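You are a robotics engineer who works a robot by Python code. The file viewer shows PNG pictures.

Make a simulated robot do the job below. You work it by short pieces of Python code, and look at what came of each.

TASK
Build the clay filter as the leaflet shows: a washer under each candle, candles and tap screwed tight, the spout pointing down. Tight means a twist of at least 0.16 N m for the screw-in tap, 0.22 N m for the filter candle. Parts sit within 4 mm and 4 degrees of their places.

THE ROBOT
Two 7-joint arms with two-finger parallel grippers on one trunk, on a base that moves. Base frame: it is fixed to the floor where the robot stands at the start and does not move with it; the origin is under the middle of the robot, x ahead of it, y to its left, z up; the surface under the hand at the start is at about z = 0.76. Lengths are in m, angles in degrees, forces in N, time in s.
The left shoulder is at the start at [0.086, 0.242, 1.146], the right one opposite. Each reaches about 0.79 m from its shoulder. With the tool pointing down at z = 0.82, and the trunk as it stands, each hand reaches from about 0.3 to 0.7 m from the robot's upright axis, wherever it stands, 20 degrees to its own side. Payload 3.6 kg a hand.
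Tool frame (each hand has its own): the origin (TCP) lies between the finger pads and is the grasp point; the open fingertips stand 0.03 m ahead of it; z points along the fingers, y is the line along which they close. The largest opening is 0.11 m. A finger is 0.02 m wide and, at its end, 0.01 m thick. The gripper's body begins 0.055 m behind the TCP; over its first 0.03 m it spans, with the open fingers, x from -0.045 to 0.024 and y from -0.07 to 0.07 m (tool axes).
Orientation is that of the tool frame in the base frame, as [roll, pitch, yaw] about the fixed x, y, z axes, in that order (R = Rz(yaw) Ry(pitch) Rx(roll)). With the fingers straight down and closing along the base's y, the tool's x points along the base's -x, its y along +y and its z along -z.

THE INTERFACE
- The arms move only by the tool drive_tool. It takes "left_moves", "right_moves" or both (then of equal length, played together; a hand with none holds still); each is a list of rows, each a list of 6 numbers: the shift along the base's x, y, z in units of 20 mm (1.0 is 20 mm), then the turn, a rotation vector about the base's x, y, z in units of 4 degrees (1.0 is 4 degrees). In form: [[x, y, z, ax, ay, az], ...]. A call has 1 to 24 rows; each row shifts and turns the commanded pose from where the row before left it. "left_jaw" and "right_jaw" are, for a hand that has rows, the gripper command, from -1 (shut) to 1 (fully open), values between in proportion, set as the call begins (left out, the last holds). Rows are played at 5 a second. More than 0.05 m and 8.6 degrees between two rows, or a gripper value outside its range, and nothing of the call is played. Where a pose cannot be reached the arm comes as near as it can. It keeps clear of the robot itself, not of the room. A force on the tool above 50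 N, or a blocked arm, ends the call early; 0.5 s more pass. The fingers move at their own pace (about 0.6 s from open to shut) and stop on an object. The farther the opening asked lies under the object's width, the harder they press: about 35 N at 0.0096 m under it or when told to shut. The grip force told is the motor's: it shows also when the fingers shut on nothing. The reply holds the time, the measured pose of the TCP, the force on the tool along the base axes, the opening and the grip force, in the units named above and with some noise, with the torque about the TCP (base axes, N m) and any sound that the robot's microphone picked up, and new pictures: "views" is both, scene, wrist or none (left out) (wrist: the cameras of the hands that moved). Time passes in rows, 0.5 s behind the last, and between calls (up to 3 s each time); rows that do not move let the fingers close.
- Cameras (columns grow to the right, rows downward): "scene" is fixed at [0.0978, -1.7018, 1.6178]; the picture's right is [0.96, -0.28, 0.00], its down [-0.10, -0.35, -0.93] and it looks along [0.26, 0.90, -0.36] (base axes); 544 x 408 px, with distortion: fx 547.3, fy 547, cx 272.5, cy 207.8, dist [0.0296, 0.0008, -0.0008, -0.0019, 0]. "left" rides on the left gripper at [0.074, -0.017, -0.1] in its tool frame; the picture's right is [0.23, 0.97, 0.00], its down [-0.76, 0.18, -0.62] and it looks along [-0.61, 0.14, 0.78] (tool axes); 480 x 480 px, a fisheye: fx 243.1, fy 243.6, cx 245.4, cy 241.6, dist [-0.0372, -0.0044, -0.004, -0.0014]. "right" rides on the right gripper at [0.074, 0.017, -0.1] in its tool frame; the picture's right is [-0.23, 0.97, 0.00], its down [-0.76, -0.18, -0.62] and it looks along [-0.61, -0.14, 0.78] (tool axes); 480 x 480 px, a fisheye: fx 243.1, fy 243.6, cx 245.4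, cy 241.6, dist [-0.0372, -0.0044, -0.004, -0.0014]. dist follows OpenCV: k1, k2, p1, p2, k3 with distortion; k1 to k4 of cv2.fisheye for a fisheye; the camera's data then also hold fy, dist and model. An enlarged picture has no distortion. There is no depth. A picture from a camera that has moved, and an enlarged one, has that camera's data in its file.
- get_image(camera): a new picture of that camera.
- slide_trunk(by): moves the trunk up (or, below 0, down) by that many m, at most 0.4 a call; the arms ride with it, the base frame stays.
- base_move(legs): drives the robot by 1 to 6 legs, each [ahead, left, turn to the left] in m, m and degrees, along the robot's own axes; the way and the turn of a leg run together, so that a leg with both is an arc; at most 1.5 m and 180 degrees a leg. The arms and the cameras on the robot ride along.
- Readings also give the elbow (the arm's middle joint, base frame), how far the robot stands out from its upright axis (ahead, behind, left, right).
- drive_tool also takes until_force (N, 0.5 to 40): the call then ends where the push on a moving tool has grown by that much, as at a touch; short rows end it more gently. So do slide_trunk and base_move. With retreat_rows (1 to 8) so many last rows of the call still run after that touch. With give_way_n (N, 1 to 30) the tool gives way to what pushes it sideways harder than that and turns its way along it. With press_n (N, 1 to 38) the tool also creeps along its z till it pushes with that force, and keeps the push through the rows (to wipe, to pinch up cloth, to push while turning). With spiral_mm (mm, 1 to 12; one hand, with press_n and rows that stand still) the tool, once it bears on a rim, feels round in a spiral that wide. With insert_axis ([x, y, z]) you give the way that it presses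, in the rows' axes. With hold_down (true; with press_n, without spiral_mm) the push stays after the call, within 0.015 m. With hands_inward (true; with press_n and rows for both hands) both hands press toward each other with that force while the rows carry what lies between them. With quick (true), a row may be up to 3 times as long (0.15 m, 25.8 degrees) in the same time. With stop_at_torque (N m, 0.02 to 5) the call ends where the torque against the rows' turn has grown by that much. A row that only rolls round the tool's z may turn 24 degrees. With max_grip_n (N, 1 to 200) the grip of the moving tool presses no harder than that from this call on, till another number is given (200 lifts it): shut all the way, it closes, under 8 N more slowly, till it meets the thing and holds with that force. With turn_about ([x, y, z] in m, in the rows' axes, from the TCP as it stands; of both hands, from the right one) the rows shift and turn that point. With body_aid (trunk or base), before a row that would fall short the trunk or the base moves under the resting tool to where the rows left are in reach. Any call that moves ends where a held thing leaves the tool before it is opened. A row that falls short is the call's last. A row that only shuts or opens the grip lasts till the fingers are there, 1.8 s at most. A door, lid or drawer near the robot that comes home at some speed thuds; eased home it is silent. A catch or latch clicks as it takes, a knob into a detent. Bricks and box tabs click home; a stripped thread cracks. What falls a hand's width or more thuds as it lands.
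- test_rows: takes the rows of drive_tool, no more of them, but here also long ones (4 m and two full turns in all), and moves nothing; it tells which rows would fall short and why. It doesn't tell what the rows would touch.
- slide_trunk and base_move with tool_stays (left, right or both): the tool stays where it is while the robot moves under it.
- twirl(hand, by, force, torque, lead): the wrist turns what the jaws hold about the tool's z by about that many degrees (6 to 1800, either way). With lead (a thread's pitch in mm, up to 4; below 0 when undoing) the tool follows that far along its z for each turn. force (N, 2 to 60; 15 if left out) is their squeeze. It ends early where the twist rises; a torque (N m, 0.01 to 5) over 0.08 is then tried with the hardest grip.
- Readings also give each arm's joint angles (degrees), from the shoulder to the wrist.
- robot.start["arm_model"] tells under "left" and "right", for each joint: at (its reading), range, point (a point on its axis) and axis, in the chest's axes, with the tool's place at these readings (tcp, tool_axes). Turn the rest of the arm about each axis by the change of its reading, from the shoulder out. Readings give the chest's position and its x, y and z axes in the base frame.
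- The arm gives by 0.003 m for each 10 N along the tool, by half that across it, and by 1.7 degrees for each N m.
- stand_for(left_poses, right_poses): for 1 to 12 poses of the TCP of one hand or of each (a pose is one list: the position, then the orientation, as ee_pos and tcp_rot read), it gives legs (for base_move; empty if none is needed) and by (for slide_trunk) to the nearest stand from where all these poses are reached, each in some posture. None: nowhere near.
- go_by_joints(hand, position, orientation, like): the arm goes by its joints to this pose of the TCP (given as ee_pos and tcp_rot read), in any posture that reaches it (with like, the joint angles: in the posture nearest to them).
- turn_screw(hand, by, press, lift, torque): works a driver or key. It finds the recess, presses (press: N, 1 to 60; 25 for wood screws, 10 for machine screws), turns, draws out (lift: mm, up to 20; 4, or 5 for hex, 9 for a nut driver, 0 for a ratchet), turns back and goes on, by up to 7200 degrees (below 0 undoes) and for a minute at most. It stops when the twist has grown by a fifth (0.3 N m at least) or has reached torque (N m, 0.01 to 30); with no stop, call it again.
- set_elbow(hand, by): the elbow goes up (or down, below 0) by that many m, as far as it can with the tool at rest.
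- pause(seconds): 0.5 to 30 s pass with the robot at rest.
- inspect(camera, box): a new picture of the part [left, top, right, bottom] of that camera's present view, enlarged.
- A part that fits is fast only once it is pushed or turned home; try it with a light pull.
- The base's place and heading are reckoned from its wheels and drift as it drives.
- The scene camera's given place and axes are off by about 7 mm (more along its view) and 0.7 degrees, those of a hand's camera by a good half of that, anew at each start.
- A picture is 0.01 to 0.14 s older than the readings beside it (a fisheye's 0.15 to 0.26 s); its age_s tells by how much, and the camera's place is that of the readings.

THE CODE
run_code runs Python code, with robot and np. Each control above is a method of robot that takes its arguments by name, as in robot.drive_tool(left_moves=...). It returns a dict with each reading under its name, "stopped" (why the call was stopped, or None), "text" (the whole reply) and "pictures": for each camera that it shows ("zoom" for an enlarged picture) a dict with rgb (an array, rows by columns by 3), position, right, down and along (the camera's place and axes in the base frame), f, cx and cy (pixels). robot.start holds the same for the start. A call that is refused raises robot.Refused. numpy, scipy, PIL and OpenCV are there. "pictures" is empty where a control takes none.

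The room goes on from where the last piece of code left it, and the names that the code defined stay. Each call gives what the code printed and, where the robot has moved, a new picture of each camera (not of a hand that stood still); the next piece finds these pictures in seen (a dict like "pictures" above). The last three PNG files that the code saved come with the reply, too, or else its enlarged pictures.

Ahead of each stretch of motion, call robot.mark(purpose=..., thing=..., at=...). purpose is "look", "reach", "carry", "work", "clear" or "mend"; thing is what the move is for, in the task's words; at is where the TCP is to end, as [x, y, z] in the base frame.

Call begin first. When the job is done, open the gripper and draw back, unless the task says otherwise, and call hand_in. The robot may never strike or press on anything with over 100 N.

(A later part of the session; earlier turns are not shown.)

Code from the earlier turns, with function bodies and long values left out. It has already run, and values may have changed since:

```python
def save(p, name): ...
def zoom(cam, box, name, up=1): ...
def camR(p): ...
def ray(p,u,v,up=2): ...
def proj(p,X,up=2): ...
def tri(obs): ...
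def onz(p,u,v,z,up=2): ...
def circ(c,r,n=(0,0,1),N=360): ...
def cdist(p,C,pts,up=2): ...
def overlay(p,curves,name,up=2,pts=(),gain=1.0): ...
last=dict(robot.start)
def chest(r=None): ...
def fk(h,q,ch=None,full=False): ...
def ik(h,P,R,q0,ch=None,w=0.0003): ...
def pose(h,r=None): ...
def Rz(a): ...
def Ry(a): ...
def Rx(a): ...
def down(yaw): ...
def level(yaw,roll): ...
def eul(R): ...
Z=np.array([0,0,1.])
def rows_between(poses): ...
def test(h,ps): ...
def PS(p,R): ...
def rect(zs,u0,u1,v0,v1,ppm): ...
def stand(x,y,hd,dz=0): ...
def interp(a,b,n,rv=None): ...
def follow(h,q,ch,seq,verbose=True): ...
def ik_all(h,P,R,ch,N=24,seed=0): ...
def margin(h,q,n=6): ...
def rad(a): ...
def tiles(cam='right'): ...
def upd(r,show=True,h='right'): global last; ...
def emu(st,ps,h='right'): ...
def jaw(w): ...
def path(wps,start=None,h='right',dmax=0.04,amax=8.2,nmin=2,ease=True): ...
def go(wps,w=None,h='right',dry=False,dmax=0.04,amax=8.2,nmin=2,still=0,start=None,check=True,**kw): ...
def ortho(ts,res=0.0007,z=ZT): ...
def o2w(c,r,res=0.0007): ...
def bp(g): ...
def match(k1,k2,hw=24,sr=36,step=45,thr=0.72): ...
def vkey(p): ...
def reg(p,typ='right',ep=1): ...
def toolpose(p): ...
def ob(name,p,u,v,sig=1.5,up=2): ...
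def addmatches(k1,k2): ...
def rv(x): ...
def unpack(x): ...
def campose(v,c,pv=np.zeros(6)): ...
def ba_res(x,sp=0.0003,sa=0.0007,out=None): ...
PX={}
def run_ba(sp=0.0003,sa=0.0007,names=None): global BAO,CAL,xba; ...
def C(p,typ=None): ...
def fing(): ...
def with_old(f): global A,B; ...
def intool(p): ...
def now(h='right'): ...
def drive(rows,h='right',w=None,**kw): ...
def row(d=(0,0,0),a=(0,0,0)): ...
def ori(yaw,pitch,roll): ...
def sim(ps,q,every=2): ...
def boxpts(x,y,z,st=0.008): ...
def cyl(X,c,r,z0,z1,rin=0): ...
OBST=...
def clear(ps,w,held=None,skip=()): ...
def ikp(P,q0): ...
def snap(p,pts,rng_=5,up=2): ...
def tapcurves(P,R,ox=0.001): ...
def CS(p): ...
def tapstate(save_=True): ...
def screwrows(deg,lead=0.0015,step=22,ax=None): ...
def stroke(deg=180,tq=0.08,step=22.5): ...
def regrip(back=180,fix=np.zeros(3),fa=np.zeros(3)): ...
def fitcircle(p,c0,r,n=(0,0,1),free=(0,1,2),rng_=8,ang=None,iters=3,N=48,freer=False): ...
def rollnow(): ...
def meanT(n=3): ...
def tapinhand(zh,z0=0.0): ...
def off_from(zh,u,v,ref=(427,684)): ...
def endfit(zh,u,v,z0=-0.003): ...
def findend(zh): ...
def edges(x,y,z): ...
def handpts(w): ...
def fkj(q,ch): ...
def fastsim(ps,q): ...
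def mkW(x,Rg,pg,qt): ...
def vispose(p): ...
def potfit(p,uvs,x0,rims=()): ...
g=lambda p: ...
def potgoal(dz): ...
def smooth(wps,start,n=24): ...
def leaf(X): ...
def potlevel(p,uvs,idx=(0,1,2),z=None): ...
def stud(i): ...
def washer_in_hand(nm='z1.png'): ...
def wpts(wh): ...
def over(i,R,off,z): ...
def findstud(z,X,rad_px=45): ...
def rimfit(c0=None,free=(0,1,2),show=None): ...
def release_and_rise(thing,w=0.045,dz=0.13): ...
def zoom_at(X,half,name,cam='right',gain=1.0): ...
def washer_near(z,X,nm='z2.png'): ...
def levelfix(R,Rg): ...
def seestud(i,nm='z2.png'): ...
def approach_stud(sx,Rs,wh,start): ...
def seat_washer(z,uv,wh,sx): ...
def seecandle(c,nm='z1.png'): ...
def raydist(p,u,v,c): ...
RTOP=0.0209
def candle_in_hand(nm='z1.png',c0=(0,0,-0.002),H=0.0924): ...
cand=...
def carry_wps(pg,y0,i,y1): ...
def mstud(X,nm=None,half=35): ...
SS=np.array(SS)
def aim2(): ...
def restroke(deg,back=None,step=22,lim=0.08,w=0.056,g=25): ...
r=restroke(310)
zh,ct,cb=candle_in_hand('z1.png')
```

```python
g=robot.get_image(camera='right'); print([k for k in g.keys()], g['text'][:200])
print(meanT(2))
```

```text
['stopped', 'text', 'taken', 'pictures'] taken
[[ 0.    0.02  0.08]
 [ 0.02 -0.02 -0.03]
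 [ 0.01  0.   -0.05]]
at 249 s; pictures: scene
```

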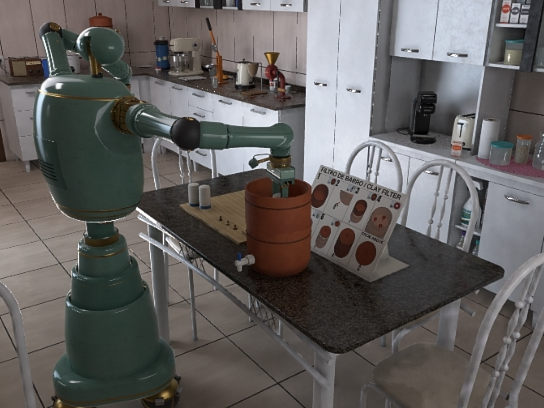

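```python
r=restroke(310,step=14.1,g=200)
zh,ct,cb=candle_in_hand('z1.png'); print(toolpose(zh)[0])
```

```text
t 252.7 stopped: None | pos [0.5783, -0.139, 1.023] rot [-179.9, 0.1, 139.5] F [0.0, 0.0, -0.2] T [0.0, -0.01, 0.01] w 0.0563 g 0.0 
   q [68.0, 101.1, -74.6, 87.9, -112.6, 94.0, -151.5] chest [0.0333, 0.2982, 1.2493]
   * right joints allow a turn about the tool's z of [320.0, -20.0]
t 257.9 stopped: None | pos [0.5779, -0.1372, 1.0226] rot [-180.0, 0.0, -171.0] F [-3.8, 1.9, 2.2] T [-0.03, 0.06, 0.04] w 0.0468 g 35.2 
   q [88.4, 100.6, -90.8, 87.8, -118.7, 98.8, 157.1] chest [0.0335, 0.2991, 1.2491]
   * right joints allow a turn about the tool's z of [10.0, -330.0]
top (array([-0.0006, -0.0002, -0.0031,  0.0209]), 47, 0.56) foot (array([-0.0003, -0.    ,  0.0893,  0.0242]), 29, 0.27)
[ 0.5779 -0.1381  1.0226]
at 258 s; pictures: scene, z1.png
```

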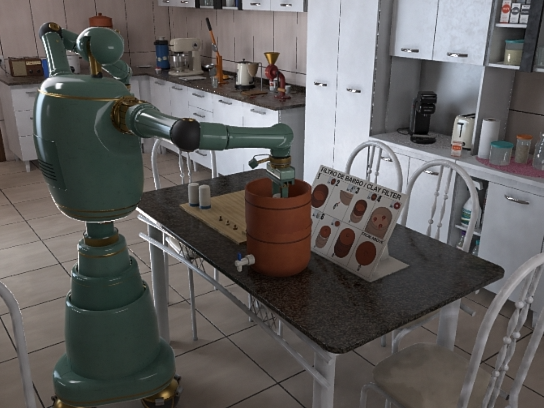

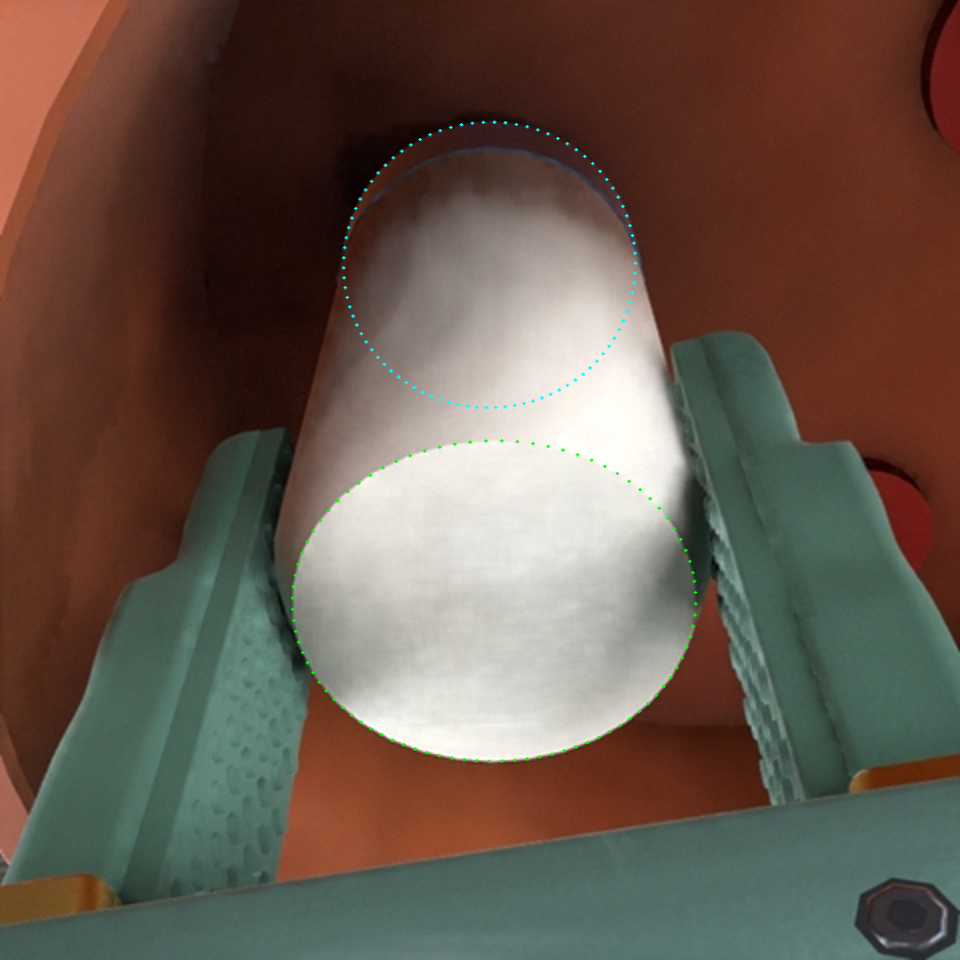

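```python
r=restroke(250,back=280,step=11,g=200)
print(last['right_tcp_rot'])
```

```text
t 261.8 stopped: None | pos [0.5775, -0.1377, 1.0218] rot [-179.6, 0.1, 109.1] F [0.2, -0.2, -0.3] T [0.0, 0.01, 0.0] w 0.0555 g 0.1 
   q [71.6, 100.7, -77.8, 87.6, -113.6, 94.8, -121.7] chest [0.0343, 0.298, 1.2491]
   * right joints allow a turn about the tool's z of [290.0, -50.0]
t 266.2 stopped: stopped in row 19 (right hand): the torque grew by the amount asked; the commanded pose is now the measured one | pos [0.5773, -0.1376, 1.0216] rot [-179.5, 0.0, -66.9] F [-1.4, -0.4, 0.7] T [-0.07, 0.03, -0.12] w 0.0471 g 34.9 
   q [78.1, 100.9, -83.1, 88.1, -115.0, 95.1, 54.5] chest [0.0339, 0.2979, 1.2496]
   * right joints allow a turn about the tool's z of [120.0, -220.0]
   * stopped in row 19 (right hand) the torque grew by the amount asked; the commanded pose is now the measured one
[-179.5, 0.0, -66.9]
at 266 s; pictures: scene, right
```

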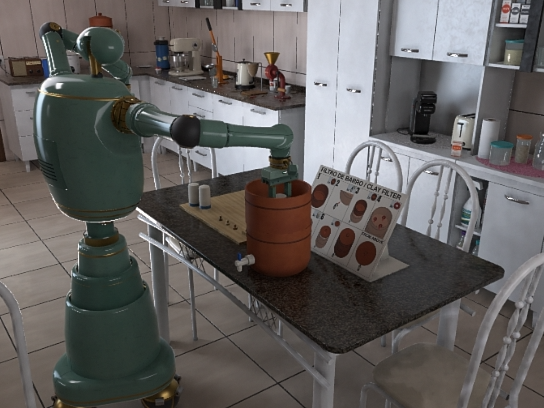

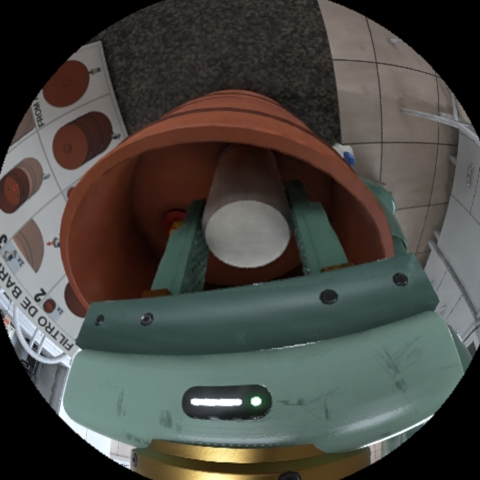

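```python
r=drive(screwrows(3,lead=0.00175,step=1,ax=-Z)); print(meanT(2))
```

```text
t 267.0 stopped: None | pos [0.5773, -0.1376, 1.0216] rot [-179.6, 0.0, -69.1] F [-0.8, 0.0, -0.4] T [0.14, -0.18, 0.17] w 0.0472 g 34.8 
   q [78.0, 100.9, -83.1, 88.1, -115.0, 95.1, 56.7] chest [0.0338, 0.2978, 1.2496]
   * right joints allow a turn about the tool's z of [110.0, -230.0]
[[ 0.14 -0.18  0.17]
 [-0.12  0.59  0.11]
 [-0.26  0.5   0.11]]
at 268 s; pictures: scene
```

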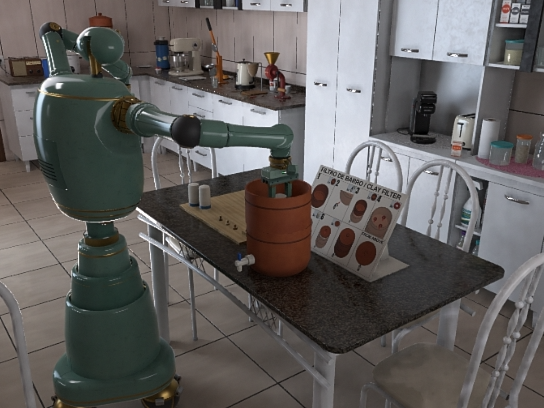

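```python
for k in ['right_ee_pos','right_tcp_rot','right_wrist_force','right_mean force','right_torque','right_joint angles','chest position']: print(k,last[k])
print(last['text'][-500:])
z=zoom_at(np.array([0.587,-0.087,0.93]),60,'z3.png',cam='scene',gain=1.2)
```

```text
right_ee_pos [0.5773, -0.1376, 1.0217]
right_tcp_rot [-179.9, -0.1, -69.4]
right_wrist_force [-1.7, -0.3, 4.1]
right_mean force [-0.51, -0.47, 1.77]
right_torque [-0.26, 0.5, 0.11]
right_joint angles [78.0, 100.8, -83.0, 88.0, -115.2, 95.5, 56.9]
chest position [0.034, 0.2978, 1.2496]
[-1.7, -0.3, 4.1]
right_mean force: [-0.51, -0.47, 1.77]
right_torque: [-0.26, 0.5, 0.11]
right_grip_width: 0.0471
right_gripper_force: 34.4
right_joint angles: [78.0, 100.8, -83.0, 88.0, -115.2, 95.5, 56.9]
right_elbow: [0.2984, -0.19, 1.263]
trunk travel left (down, up): [-0.363, 0.4]
robot x, y, heading: [0.0037, 0.2776, 28.9]
stands out: [0.393, 0.326, 0.54, 0.743]
chest position: [0.034, 0.2978, 1.2496]
chest axes: [[0.8693, 0.4847, -0.0968], [-0.487, 0.8734, 0.0], [0.0846, 0.0472, 0.9953]]
at 268 s; pictures: z3.png
```

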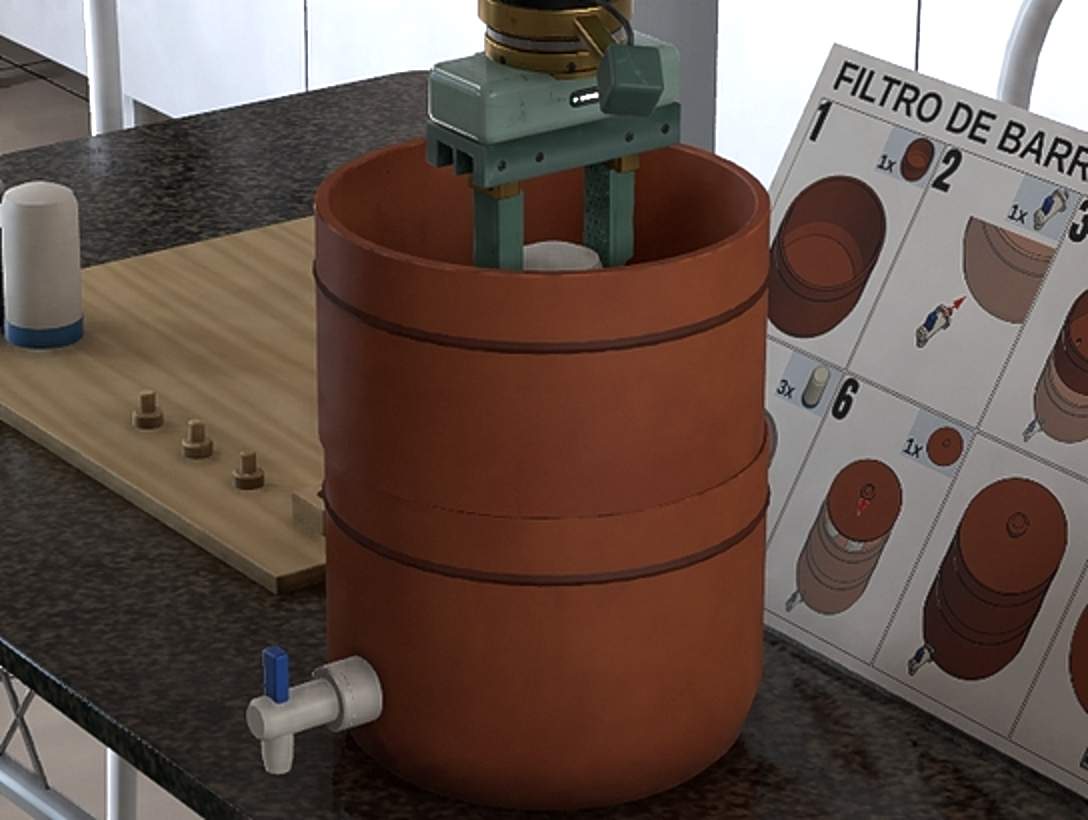

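```python
r=drive(screwrows(10,lead=0.00175,step=2,ax=-Z),stop_at_torque=0.25); print(meanT(1))
```

```text
t 269.3 stopped: stopped in row 4 (right hand): the torque grew by the amount asked; the commanded pose is now the measured one | pos [0.5772, -0.1376, 1.0217] rot [179.9, -0.2, -75.6] F [-3.0, -0.4, 2.9] T [-0.18, 0.32, 0.09] w 0.0471 g 35.0 
   q [77.7, 100.7, -82.7, 88.0, -115.4, 95.7, 63.0] chest [0.0339, 0.2979, 1.2496]
   * right joints allow a turn about the tool's z of [110.0, -230.0]
   * stopped in row 4 (right hand) the torque grew by the amount asked; the commanded pose is now the measured one
[[-0.18  0.32  0.09]
 [ 0.27 -0.86 -0.16]]
at 270 s; pictures: scene, right
```

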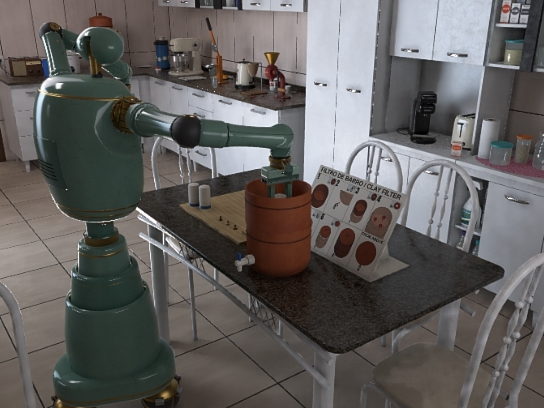

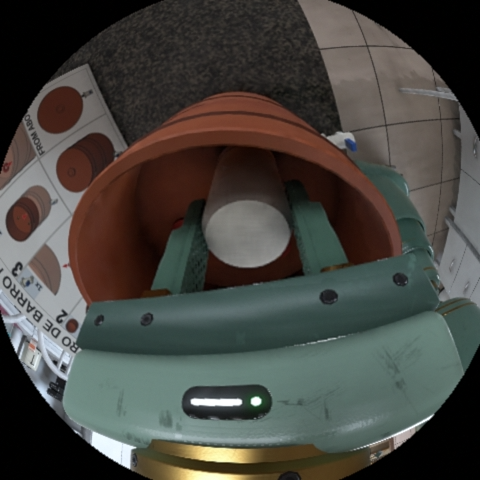

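```python
print(last['right_tcp_rot'],last['right_wrist_force'],last['right_joint angles'])
r=drive([row(),row()],w=0.0,max_grip_n=18)
for i in range(3):
    upd(robot.pause(seconds=0.5),False); print(last['right_torque'],last['right_tcp_rot'],last['right_wrist_force'],last['right_mean force'],last['right_gripper_force'],last['right_joint angles'])
```

```text
[179.9, -0.1, -75.5] [-3.2, -0.2, 0.3] [77.7, 100.7, -82.7, 88.0, -115.3, 95.7, 62.9]
t 270.3 stopped: None | pos [0.5771, -0.1377, 1.0217] rot [179.9, -0.1, -75.5] F [-0.5, -0.6, 1.7] T [-0.01, 0.31, -0.2] w 0.0474 g 18.4 
   q [77.7, 100.7, -82.7, 88.0, -115.4, 95.7, 62.8] chest [0.0339, 0.2978, 1.2496]
   * left_mean force [-0.1, -0.03, -0.16]
   * right_mean force [-1.43, -0.26, 1.47]
   * right joints allow a turn about the tool's z of [110.0, -230.0]
[-0.14, 0.13, -0.17] [179.9, -0.1, -75.3] [-1.0, -0.6, 1.4] [-1.05, -0.26, 0.74] 18.1 [77.6, 100.7, -82.7, 88.0, -115.4, 95.7, 62.7]
[-0.23, 0.25, -0.16] [180.0, -0.1, -75.3] [-1.6, 0.5, -0.2] [-1.2, -0.44, 0.89] 18.6 [77.6, 100.7, -82.7, 88.0, -115.4, 95.7, 62.7]
[0.18, -0.32, -0.19] [180.0, -0.1, -75.2] [-1.3, -0.1, 0.4] [-1.09, -0.29, 1.02] 17.8 [77.7, 100.7, -82.7, 88.0, -115.4, 95.7, 62.6]
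at 272 s; pictures: scene
```

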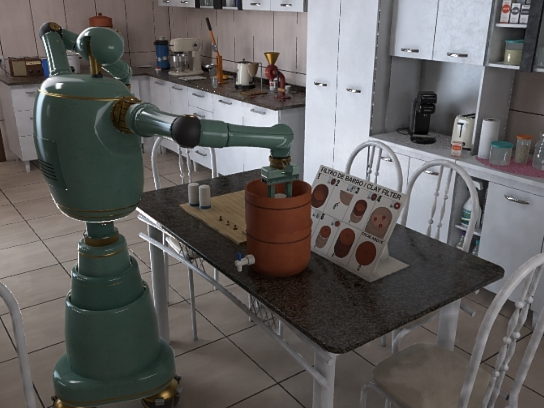

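```python
r=drive(screwrows(7,lead=0.00175,step=2.4,ax=-Z),w=0.0,max_grip_n=25); print(meanT(1))
```

```text
t 272.8 stopped: None | pos [0.5771, -0.1378, 1.0216] rot [180.0, -0.2, -81.5] F [-1.2, -0.6, 1.2] T [0.04, -0.02, 0.4] w 0.0476 g 18.6 
   q [77.6, 100.7, -82.7, 88.0, -115.3, 95.6, 68.9] chest [0.0339, 0.2978, 1.2496]
   * right joints allow a turn about the tool's z of [100.0, -240.0]
[[ 0.04 -0.02  0.4 ]
 [ 0.02  0.01  0.34]]
at 273 s; pictures: scene, right
```

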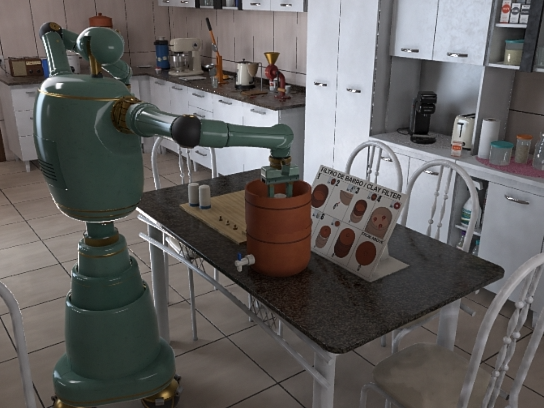

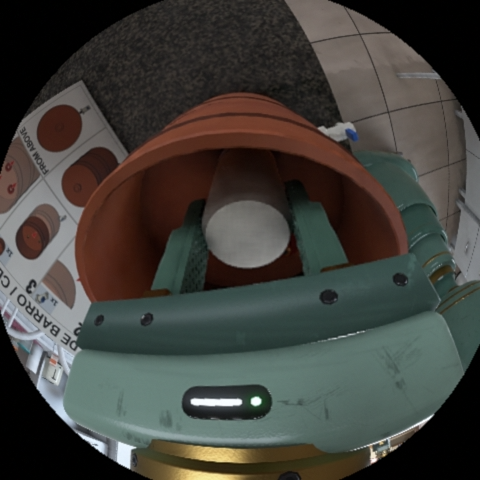

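```python
print([l for l in last['text'].split('\n') if 'sound' in l or 'heard' in l],[k for k in last if 'sound' in k or 'heard' in k])
release_and_rise('filter candle',w=0.057,dz=0.085)
def seetop(c,nm=None,free=(0,1,2),half=60,rng_=12):
    z=zoom_at(c,half,None); cz=C(z)
    e=fitcircle(cz,c,RTOP,free=free,rng_=rng_,iters=5)
    if nm: overlay(cz,[circ(e[0][:3],RTOP)],nm,gain=1.0)
    print('top',e); return e[0][:3],z
t2,z_=seetop(np.array([0.578,-0.137,1.0245]),'z1.png'); print(now())
```

```text
[] []
t 275.2 stopped: None | pos [0.5769, -0.1377, 1.1058] rot [-180.0, -0.1, -82.2] F [0.2, 0.0, 0.1] T [0.02, 0.01, 0.01] w 0.0573 g 0.1 
   q [75.6, 101.6, -66.0, 87.8, -125.0, 116.0, 59.7] chest [0.0343, 0.2978, 1.2496]
   * right joints allow a turn about the tool's z of [110.0, -230.0]
top (array([ 0.5773, -0.138 ,  1.0259,  0.0209]), 46, 0.3)
(array([ 0.5774, -0.1383,  1.1062]), array([[ 0.1366, -0.9906,  0.0013],
       [-0.9906, -0.1366, -0.0015],
       [ 0.0017, -0.0011, -1.    ]]))
at 275 s; pictures: scene, right, z1.png
```

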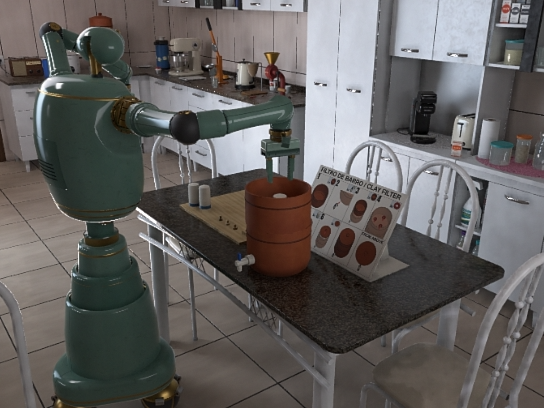

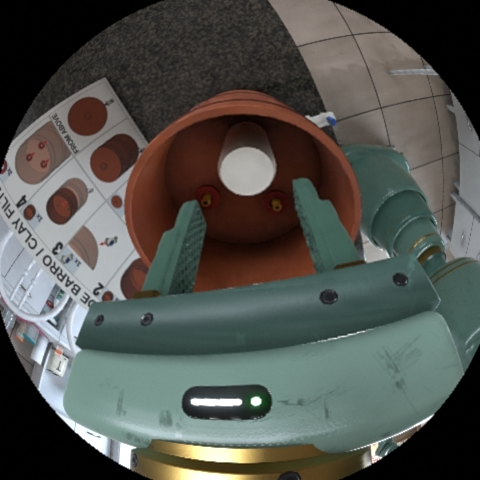

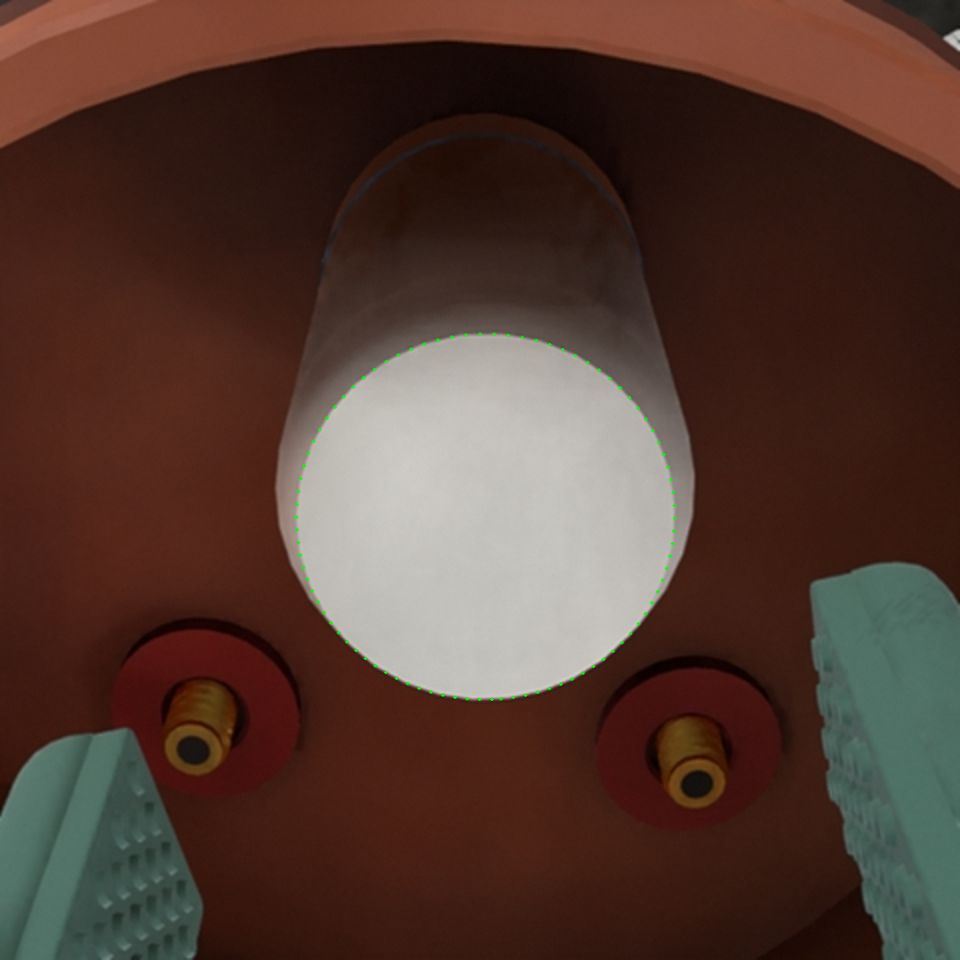

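```python
a=[mstud(SS[i]+[-0.002,0.002,0])[0] for i in (0,1)]; print(np.linalg.norm(a[1]-a[0]),np.degrees(np.arctan2(*(a[1]-a[0])[1::-1]))-150)
st=now(); c=PX['c2'].copy(); c[2]=0.8644; Rg=down(-100)
wps=[(np.array([0.53,0.05,1.105]),down(-210)),(np.array([0.43,0.39,1.01]),down(-118)),(c+[0,0,0.065],Rg)]
ps=path(wps,st); print(len(ps)); clear(ps,0.072)
robot.mark(purpose='reach',thing='filter candle',at=c.tolist())
go(wps,start=st,w=0.072,still=1,max_grip_n=200)
zc=zoom_at(c-[0,0,0.03],70,'z1.png')
```

```text
stud (array([ 0.6347, -0.0687,  0.944 ,  0.003 ]), 48, 0.24) 1.93
stud (array([ 0.5461, -0.0534,  0.944 ,  0.003 ]), 48, 0.38) 2.03
0.08995963354446622 20.220122718039136
23
clearance mm {'table': (np.float64(137.9), 22), 'low': (np.float64(155.1), 7), 'upp': (np.float64(36.3), 6), 'c2': (np.float64(33.0), 22), 'c3': (np.float64(41.0), 22), 'tap': (np.float64(232.2), 2), 'leaf': (np.float64(251.8), 7)}
t 280.1 stopped: None | pos [0.4087, 0.4521, 0.9298] rot [-179.9, 0.3, 80.1] F [0.6, 0.8, -0.5] T [0.0, 0.01, 0.0] w 0.0723 g 0.0 
   q [75.6, 19.7, -88.3, 95.3, -142.3, 105.3, -8.3] chest [0.0339, 0.2988, 1.2498]
   * right joints allow a turn about the tool's z of [190.0, -180.0]
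at 280 s; pictures: scene, right, z1.png
```

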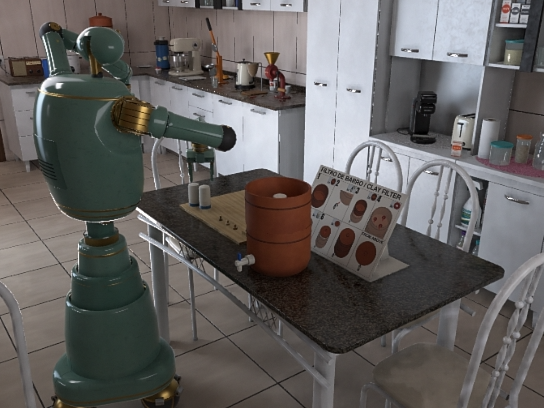

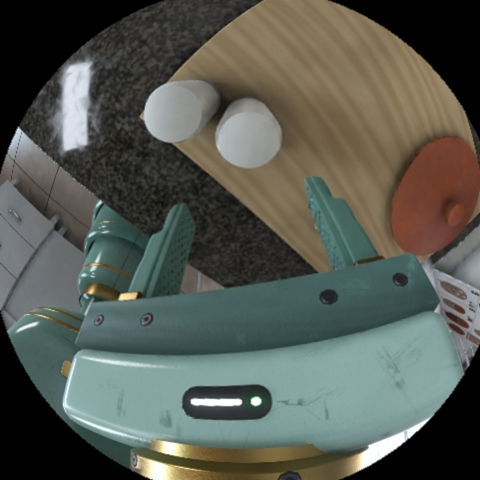

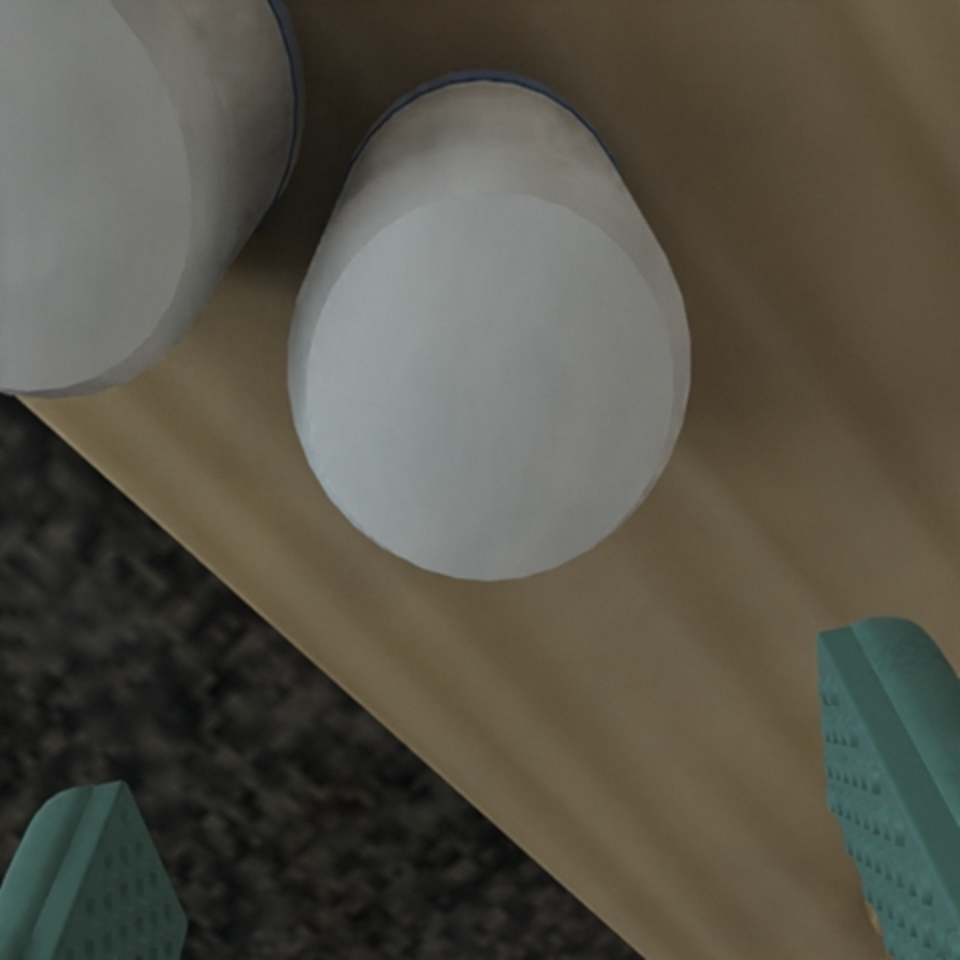

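```python
lidpic2=robot.get_image(camera='right')['pictures']['right']
cz=C(zc); c0=onz(cz,489,386,0.8644)
e=fitcircle(cz,c0,RTOP,free=(0,1,2),rng_=7,iters=5); print(e,c0)
e2=fitcircle(cz,c0,RTOP,free=(0,1),rng_=7,iters=5,freer=True); print(e2)
overlay(cz,[circ(e2[0][:3],e2[0][3]),circ([*e2[0][:2],0.772],0.0242)],'z1.png',gain=1.3)
c3=onz(C(lidpic2),2*173,2*112,0.8644); z3=zoom_at(c3,55,None)
e3=fitcircle(C(z3),c3,RTOP,free=(0,1),rng_=12,iters=5,freer=True); print(e3,c3)
overlay(C(z3),[circ(e3[0][:3],e3[0][3]),circ([*e3[0][:2],0.772],0.0242)],'z2.png',gain=1.3)
d=e3[0][:2]-e2[0][:2]; print(np.linalg.norm(d),np.degrees(np.arctan2(d[1],d[0]))); print(OBST.keys())
```

```text
(array([0.4223, 0.4796, 0.8644, 0.0209]), 8, 0.53) [0.4221 0.4794 0.8644]
(array([0.4223, 0.4796, 0.8644, 0.0209]), 8, 0.53)
(array([0.3819, 0.5189, 0.8644, 0.0211]), 45, 0.33) [0.3835 0.5202 0.8644]
0.056387172600553155 135.78728822597768
dict_keys(['table', 'low', 'upp', 'c2', 'c3', 'tap', 'leaf'])
at 280 s; pictures: z1.png, z2.png
```

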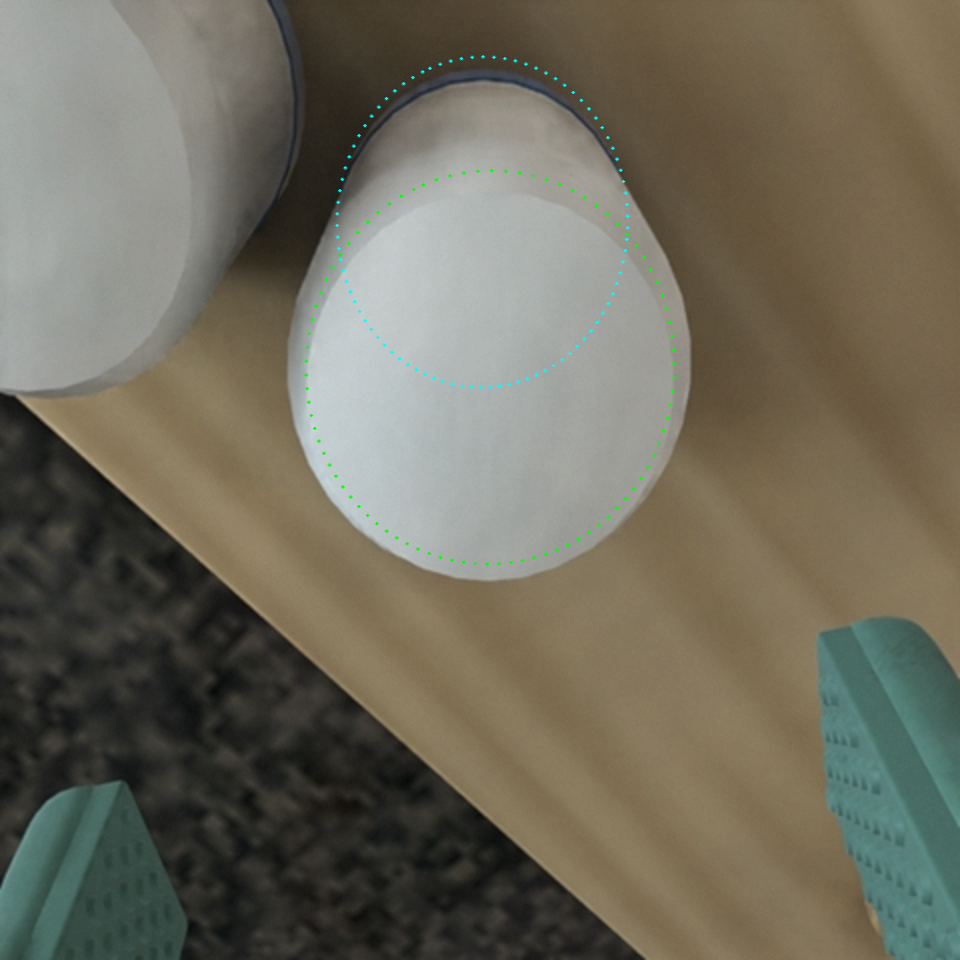

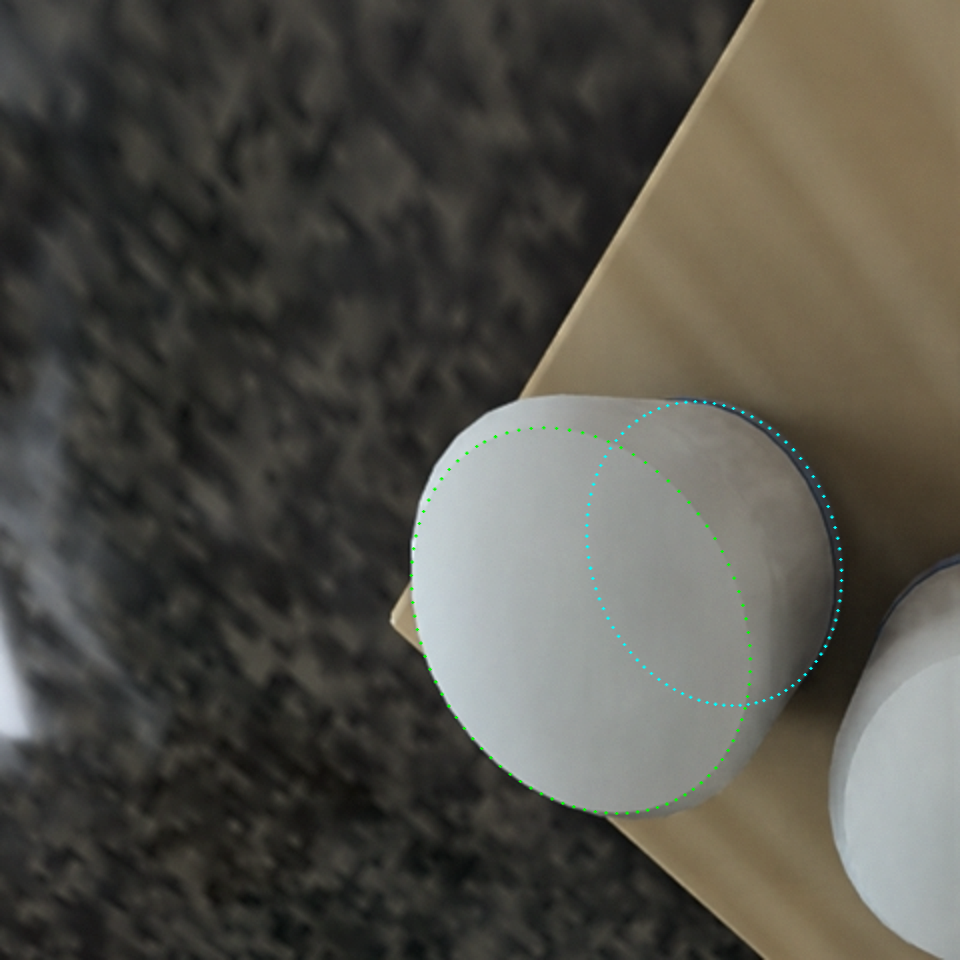

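```python
c0=onz(cz,489,405,0.8644)
e2=fitcircle(cz,c0,RTOP,free=(0,1),rng_=8,iters=5,freer=True); print(e2); assert e2[1]>35 and abs(e2[0][3]-RTOP)<0.0006
PX['c2']=e2[0][:3].copy(); PX['c3']=e3[0][:3].copy()
top=PX['c2']; Rg=down(-62); st=toolpose(zc)
wps=[(top+[0,0,0.045],down(-68)),(top+[0,0,0.025],Rg),(top-[0,0,0.001],Rg)]
clear(path(wps,st,dmax=0.005,amax=2),0.072)
go(wps,start=st,dmax=0.025,still=1)
zh,ct,cb=candle_in_hand(c0=(0,0,-0.001)); print(toolpose(zh))
```

```text
(array([0.4215, 0.4778, 0.8644, 0.021 ]), 43, 0.42)
clearance mm {'table': (np.float64(71.9), 27), 'low': (np.float64(416.4), 0), 'upp': (np.float64(405.5), 0), 'c2': (np.float64(10.0), 20), 'c3': (np.float64(21.6), 19), 'tap': (np.float64(508.4), 0), 'leaf': (np.float64(416.1), 0)}
t 281.8 stopped: None | pos [0.4209, 0.478, 0.8618] rot [-179.7, 0.1, 118.1] F [0.3, 0.0, -0.7] T [0.01, 0.05, 0.01] w 0.0723 g 0.0 
   q [74.1, 12.6, -96.4, 79.4, -135.7, 90.6, -45.5] chest [0.0339, 0.2989, 1.2498]
   * right joints allow a turn about the tool's z of [230.0, -140.0]
top (array([-0.0009,  0.0004,  0.0015,  0.0209]), 41, 0.56) foot (array([-0.0006,  0.0009,  0.0939,  0.0242]), 18, 0.23)
(array([0.4212, 0.4795, 0.8624]), array([[-0.4707,  0.8823, -0.0046],
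       [ 0.8823,  0.4707, -0.0034],
       [-0.0009, -0.0057, -1.    ]]))
at 282 s; pictures: scene, right, z1.png
```

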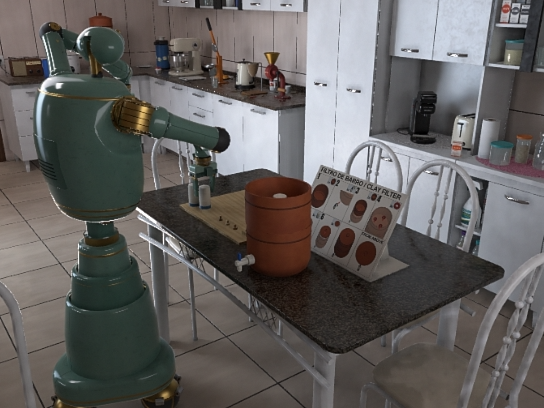

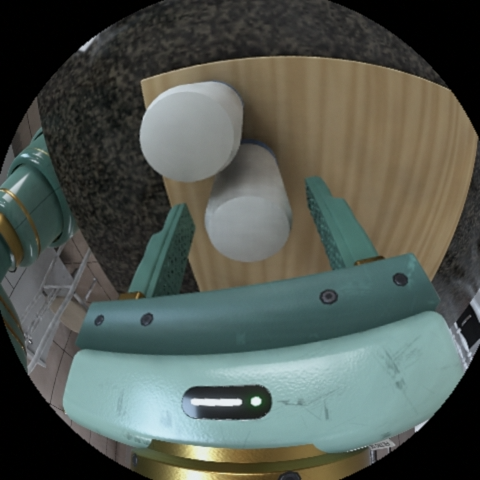

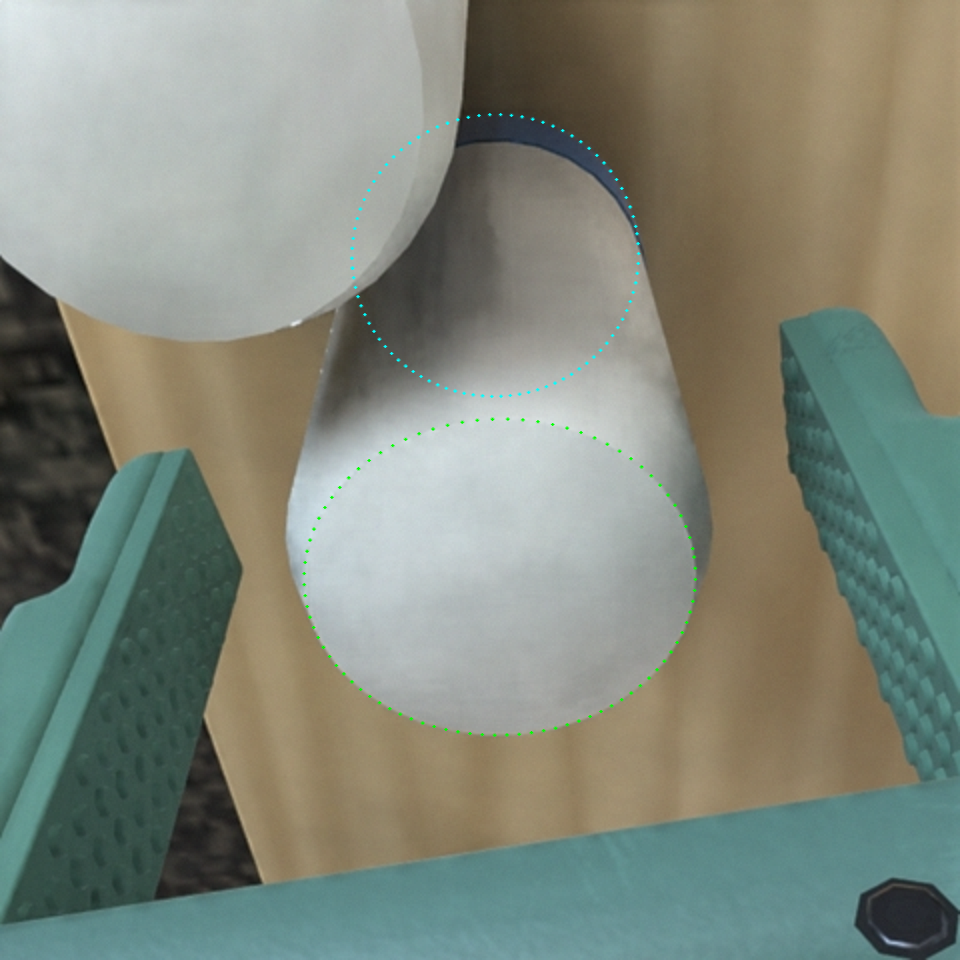

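```python
def grip_and_carry(zh,ct,cb,key,i,y0,y1):
    tp,tR=toolpose(zh)
    d=tR@np.array([(ct[0]*2+cb[0])/3+0.0002,ct[1],ct[2]+0.002])
    drive([row(d),row(),row(),row()],w=0.0,max_grip_n=25)
    zh,ct,cb=candle_in_hand('z1.png'); pg,Rgr=toolpose(zh); print(pg)
    assert np.linalg.norm(ct[:2])<0.001 and 0.046<last['right_grip_width']<0.049
    OBST.pop(key,None)
    wps=carry_wps(pg,y0,i,y1); wps[-1]=(wps[-1][0]+[-0.001,0,0],wps[-1][1])
    ps=smooth(wps,(pg,Rgr),n=23); clear(ps,0.048,cand)
    rows=rows_between(ps)+[[0.0]*6]; R_=np.array(rows); m=np.linalg.norm(R_[:,:3],axis=1).max()*0.02; print(m,np.linalg.norm(R_[:,3:],axis=1).max()*4)
    t=robot.test_rows(right_moves=rows); assert 'every row is in reach' in t['text'],t['text']
    robot.mark(purpose='carry',thing='filter candle',at=[*stud(i)[:2].tolist(),1.029])
    drive(rows)
    return candle_in_hand('z1.png')
zh,ct,cb=grip_and_carry(zh,ct,cb,'c2',0,-62,-58)
sA,z_=mstud(a[0],'z2.png'); sB,z_=mstud(a[1]); tC2,_=seetop(t2,'z3.png',half=40,rng_=25); print(now())
```

```text
t 283.0 stopped: None | pos [0.4222, 0.4783, 0.8587] rot [-180.0, -0.3, 118.2] F [-0.3, 0.5, -0.8] T [0.0, -0.01, 0.01] w 0.0471 g 23.7 
   q [73.7, 13.0, -96.3, 79.5, -135.9, 89.8, -45.4] chest [0.034, 0.299, 1.2498]
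   * left_mean force [0.18, 0.07, -0.13]
   * right_mean force [0.09, 0.34, 0.21]
   * right joints allow a turn about the tool's z of [230.0, -140.0]
top (array([-0.002 ,  0.0002,  0.0001,  0.0209]), 22, 1.28) foot (array([-0.0012, -0.0002,  0.0925,  0.0242]), 19, 0.16)
[0.4221 0.4789 0.859 ]
Traceback (most recent call last):
  File "code115", line 15, in <module>
    zh,ct,cb=grip_and_carry(zh,ct,cb,'c2',0,-62,-58)
             ~~~~~~~~~~~~~~^^^^^^^^^^^^^^^^^^^^^^^^^
  File "code115", line 6, in grip_and_carry
    assert np.linalg.norm(ct[:2])<0.001 and 0.046<last['right_grip_width']<0.049
           ^^^^^^^^^^^^^^^^^^^^^^^^^^^^^^^^^^^^^^^^^^^^^^^^^^^^^^^^^^^^^^^^^^^^^
AssertionError
at 283 s; pictures: scene, right, z1.png
```

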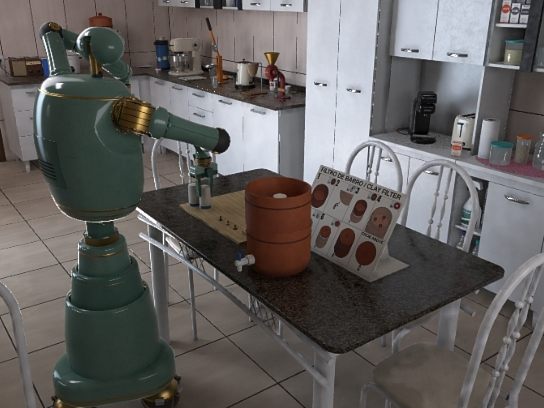

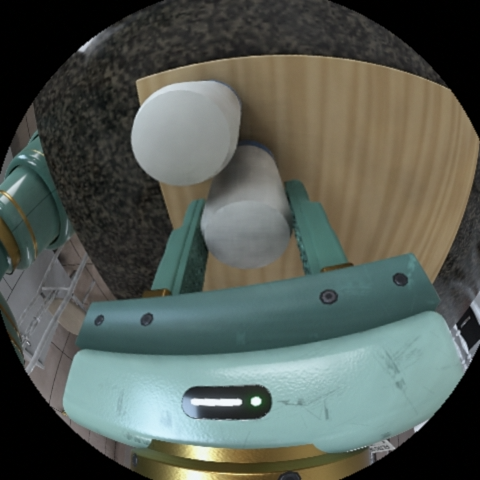

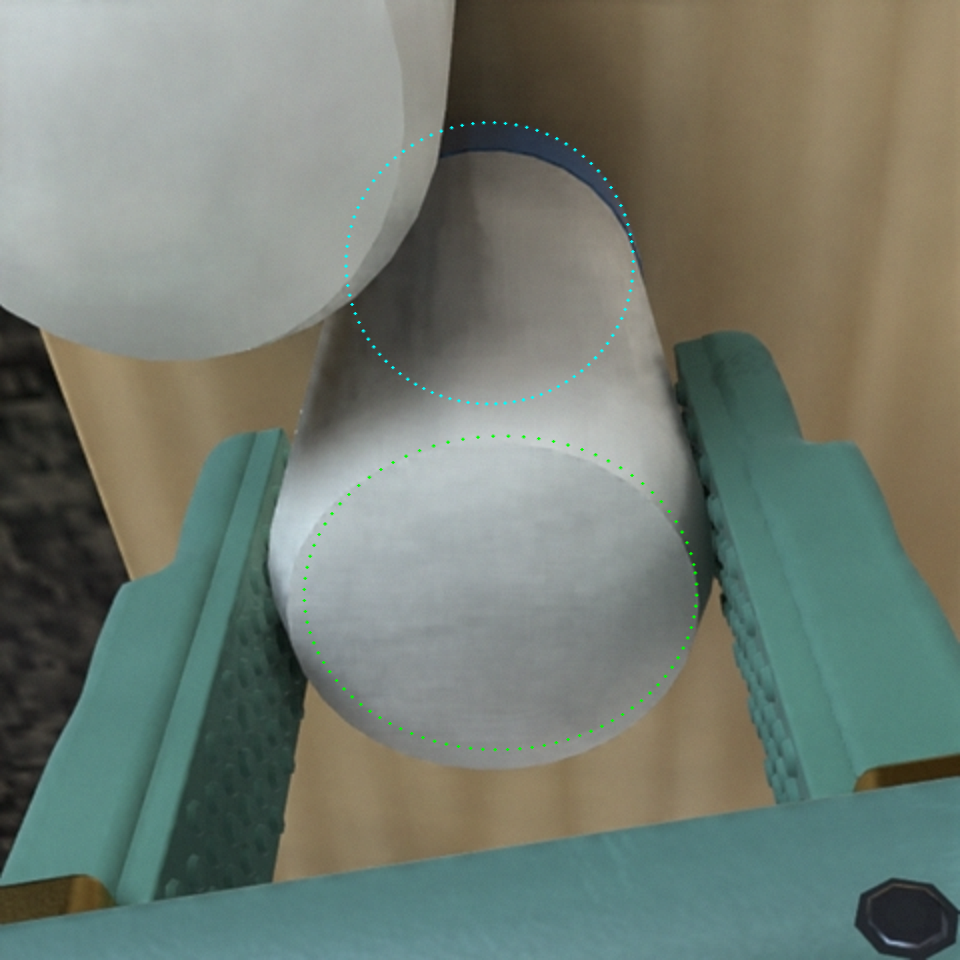

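```python
def candle_in_hand(nm='z1.png',c0=None,H=0.0924):
    z=robot.inspect(camera='right',box=[165,125,325,305])['pictures']['zoom']; ht=intool(z)
    es=[fitcircle(ht,(0,0,z0),RTOP,free=(0,1,2),rng_=14,iters=5) for z0 in (0.001,-0.002,-0.005,-0.008)]
    e=max(es,key=lambda e:e[1]-15*e[2])
    b=fitcircle(ht,e[0][:3]+[0,0,H],0.0242,free=(0,1),rng_=8,ang=lambda d:d[0]*0.98+d[1]*0.2>0.014,N=96)
    overlay(ht,[circ(e[0][:3],RTOP),circ(b[0][:3],0.0242)],nm,gain=1.5); print('top',e,'foot',b); return z,e[0][:3],b[0][:3]
def carry(key,i,y0,y1):
    zh,ct,cb=candle_in_hand('z1.png'); pg,Rgr=toolpose(zh); print(pg)
    assert np.linalg.norm(ct[:2])<0.001 and 0.046<last['right_grip_width']<0.049
    OBST.pop(key,None)
    wps=carry_wps(pg,y0,i,y1); wps[-1]=(wps[-1][0]+[-0.001,0,0],wps[-1][1])
    ps=smooth(wps,(pg,Rgr),n=23); clear(ps,0.048,cand)
    rows=rows_between(ps)+[[0.0]*6]; R_=np.array(rows); m=np.linalg.norm(R_[:,:3],axis=1).max()*0.02; print(m,np.linalg.norm(R_[:,3:],axis=1).max()*4)
    if m>0.0495: rows=rows_between(path(wps,(pg,Rgr),dmax=0.042))+[[0.0]*6]
    t=robot.test_rows(right_moves=rows); assert 'every row is in reach' in t['text'],t['text']
    robot.mark(purpose='carry',thing='filter candle',at=[*stud(i)[:2].tolist(),1.029])
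    drive(rows)
    return candle_in_hand('z1.png')
zh,ct,cb=carry('c2',0,-62,-58)
sA,z_=mstud(a[0],'z2.png'); sB,z_=mstud(a[1]); tC2,_=seetop(t2,'z3.png',half=40,rng_=25); print(now())
```

```text
top (array([ 0.0004, -0.0002, -0.0054,  0.0209]), 47, 0.37) foot (array([ 0.0003, -0.0002,  0.087 ,  0.0242]), 20, 0.25)
[0.4221 0.4789 0.859 ]
clearance mm {'table': (np.float64(6.4), 0), 'low': (np.float64(144.0), 23), 'upp': (np.float64(29.4), 19), 'c3': (np.float64(6.6), 0), 'tap': (np.float64(220.1), 23), 'leaf': (np.float64(215.2), 23)}
0.04446522561727081 0.31169638523559856
t 287.9 stopped: None | pos [0.6355, -0.0717, 1.1555] rot [179.9, 0.2, 121.7] F [-0.6, 0.0, -0.7] T [0.03, -0.01, 0.01] w 0.0471 g 21.2 
   q [121.8, 84.6, -100.8, 77.3, -140.4, 133.3, -149.5] chest [0.0344, 0.2982, 1.2493]
   * right joints allow a turn about the tool's z of [320.0, -20.0]
top (array([ 0.0004, -0.0002, -0.0056,  0.0209]), 46, 0.31) foot (array([ 0.0003, -0.0003,  0.0868,  0.0242]), 29, 0.23)
stud (array([ 0.6364, -0.0706,  0.944 ,  0.0029]), 48, 0.22) 1.96
stud (array([ 0.5476, -0.0553,  0.944 ,  0.0029]), 48, 0.22) 2.13
top (array([ 0.5788, -0.1392,  1.027 ,  0.0209]), 43, 0.41)
(array([ 0.6367, -0.0719,  1.1559]), array([[-0.524 ,  0.8517,  0.0029],
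       [ 0.8517,  0.524 , -0.0007],
       [-0.0021,  0.0021, -1.    ]]))
at 288 s; pictures: scene, right, z1.png, z2.png, z3.png
```

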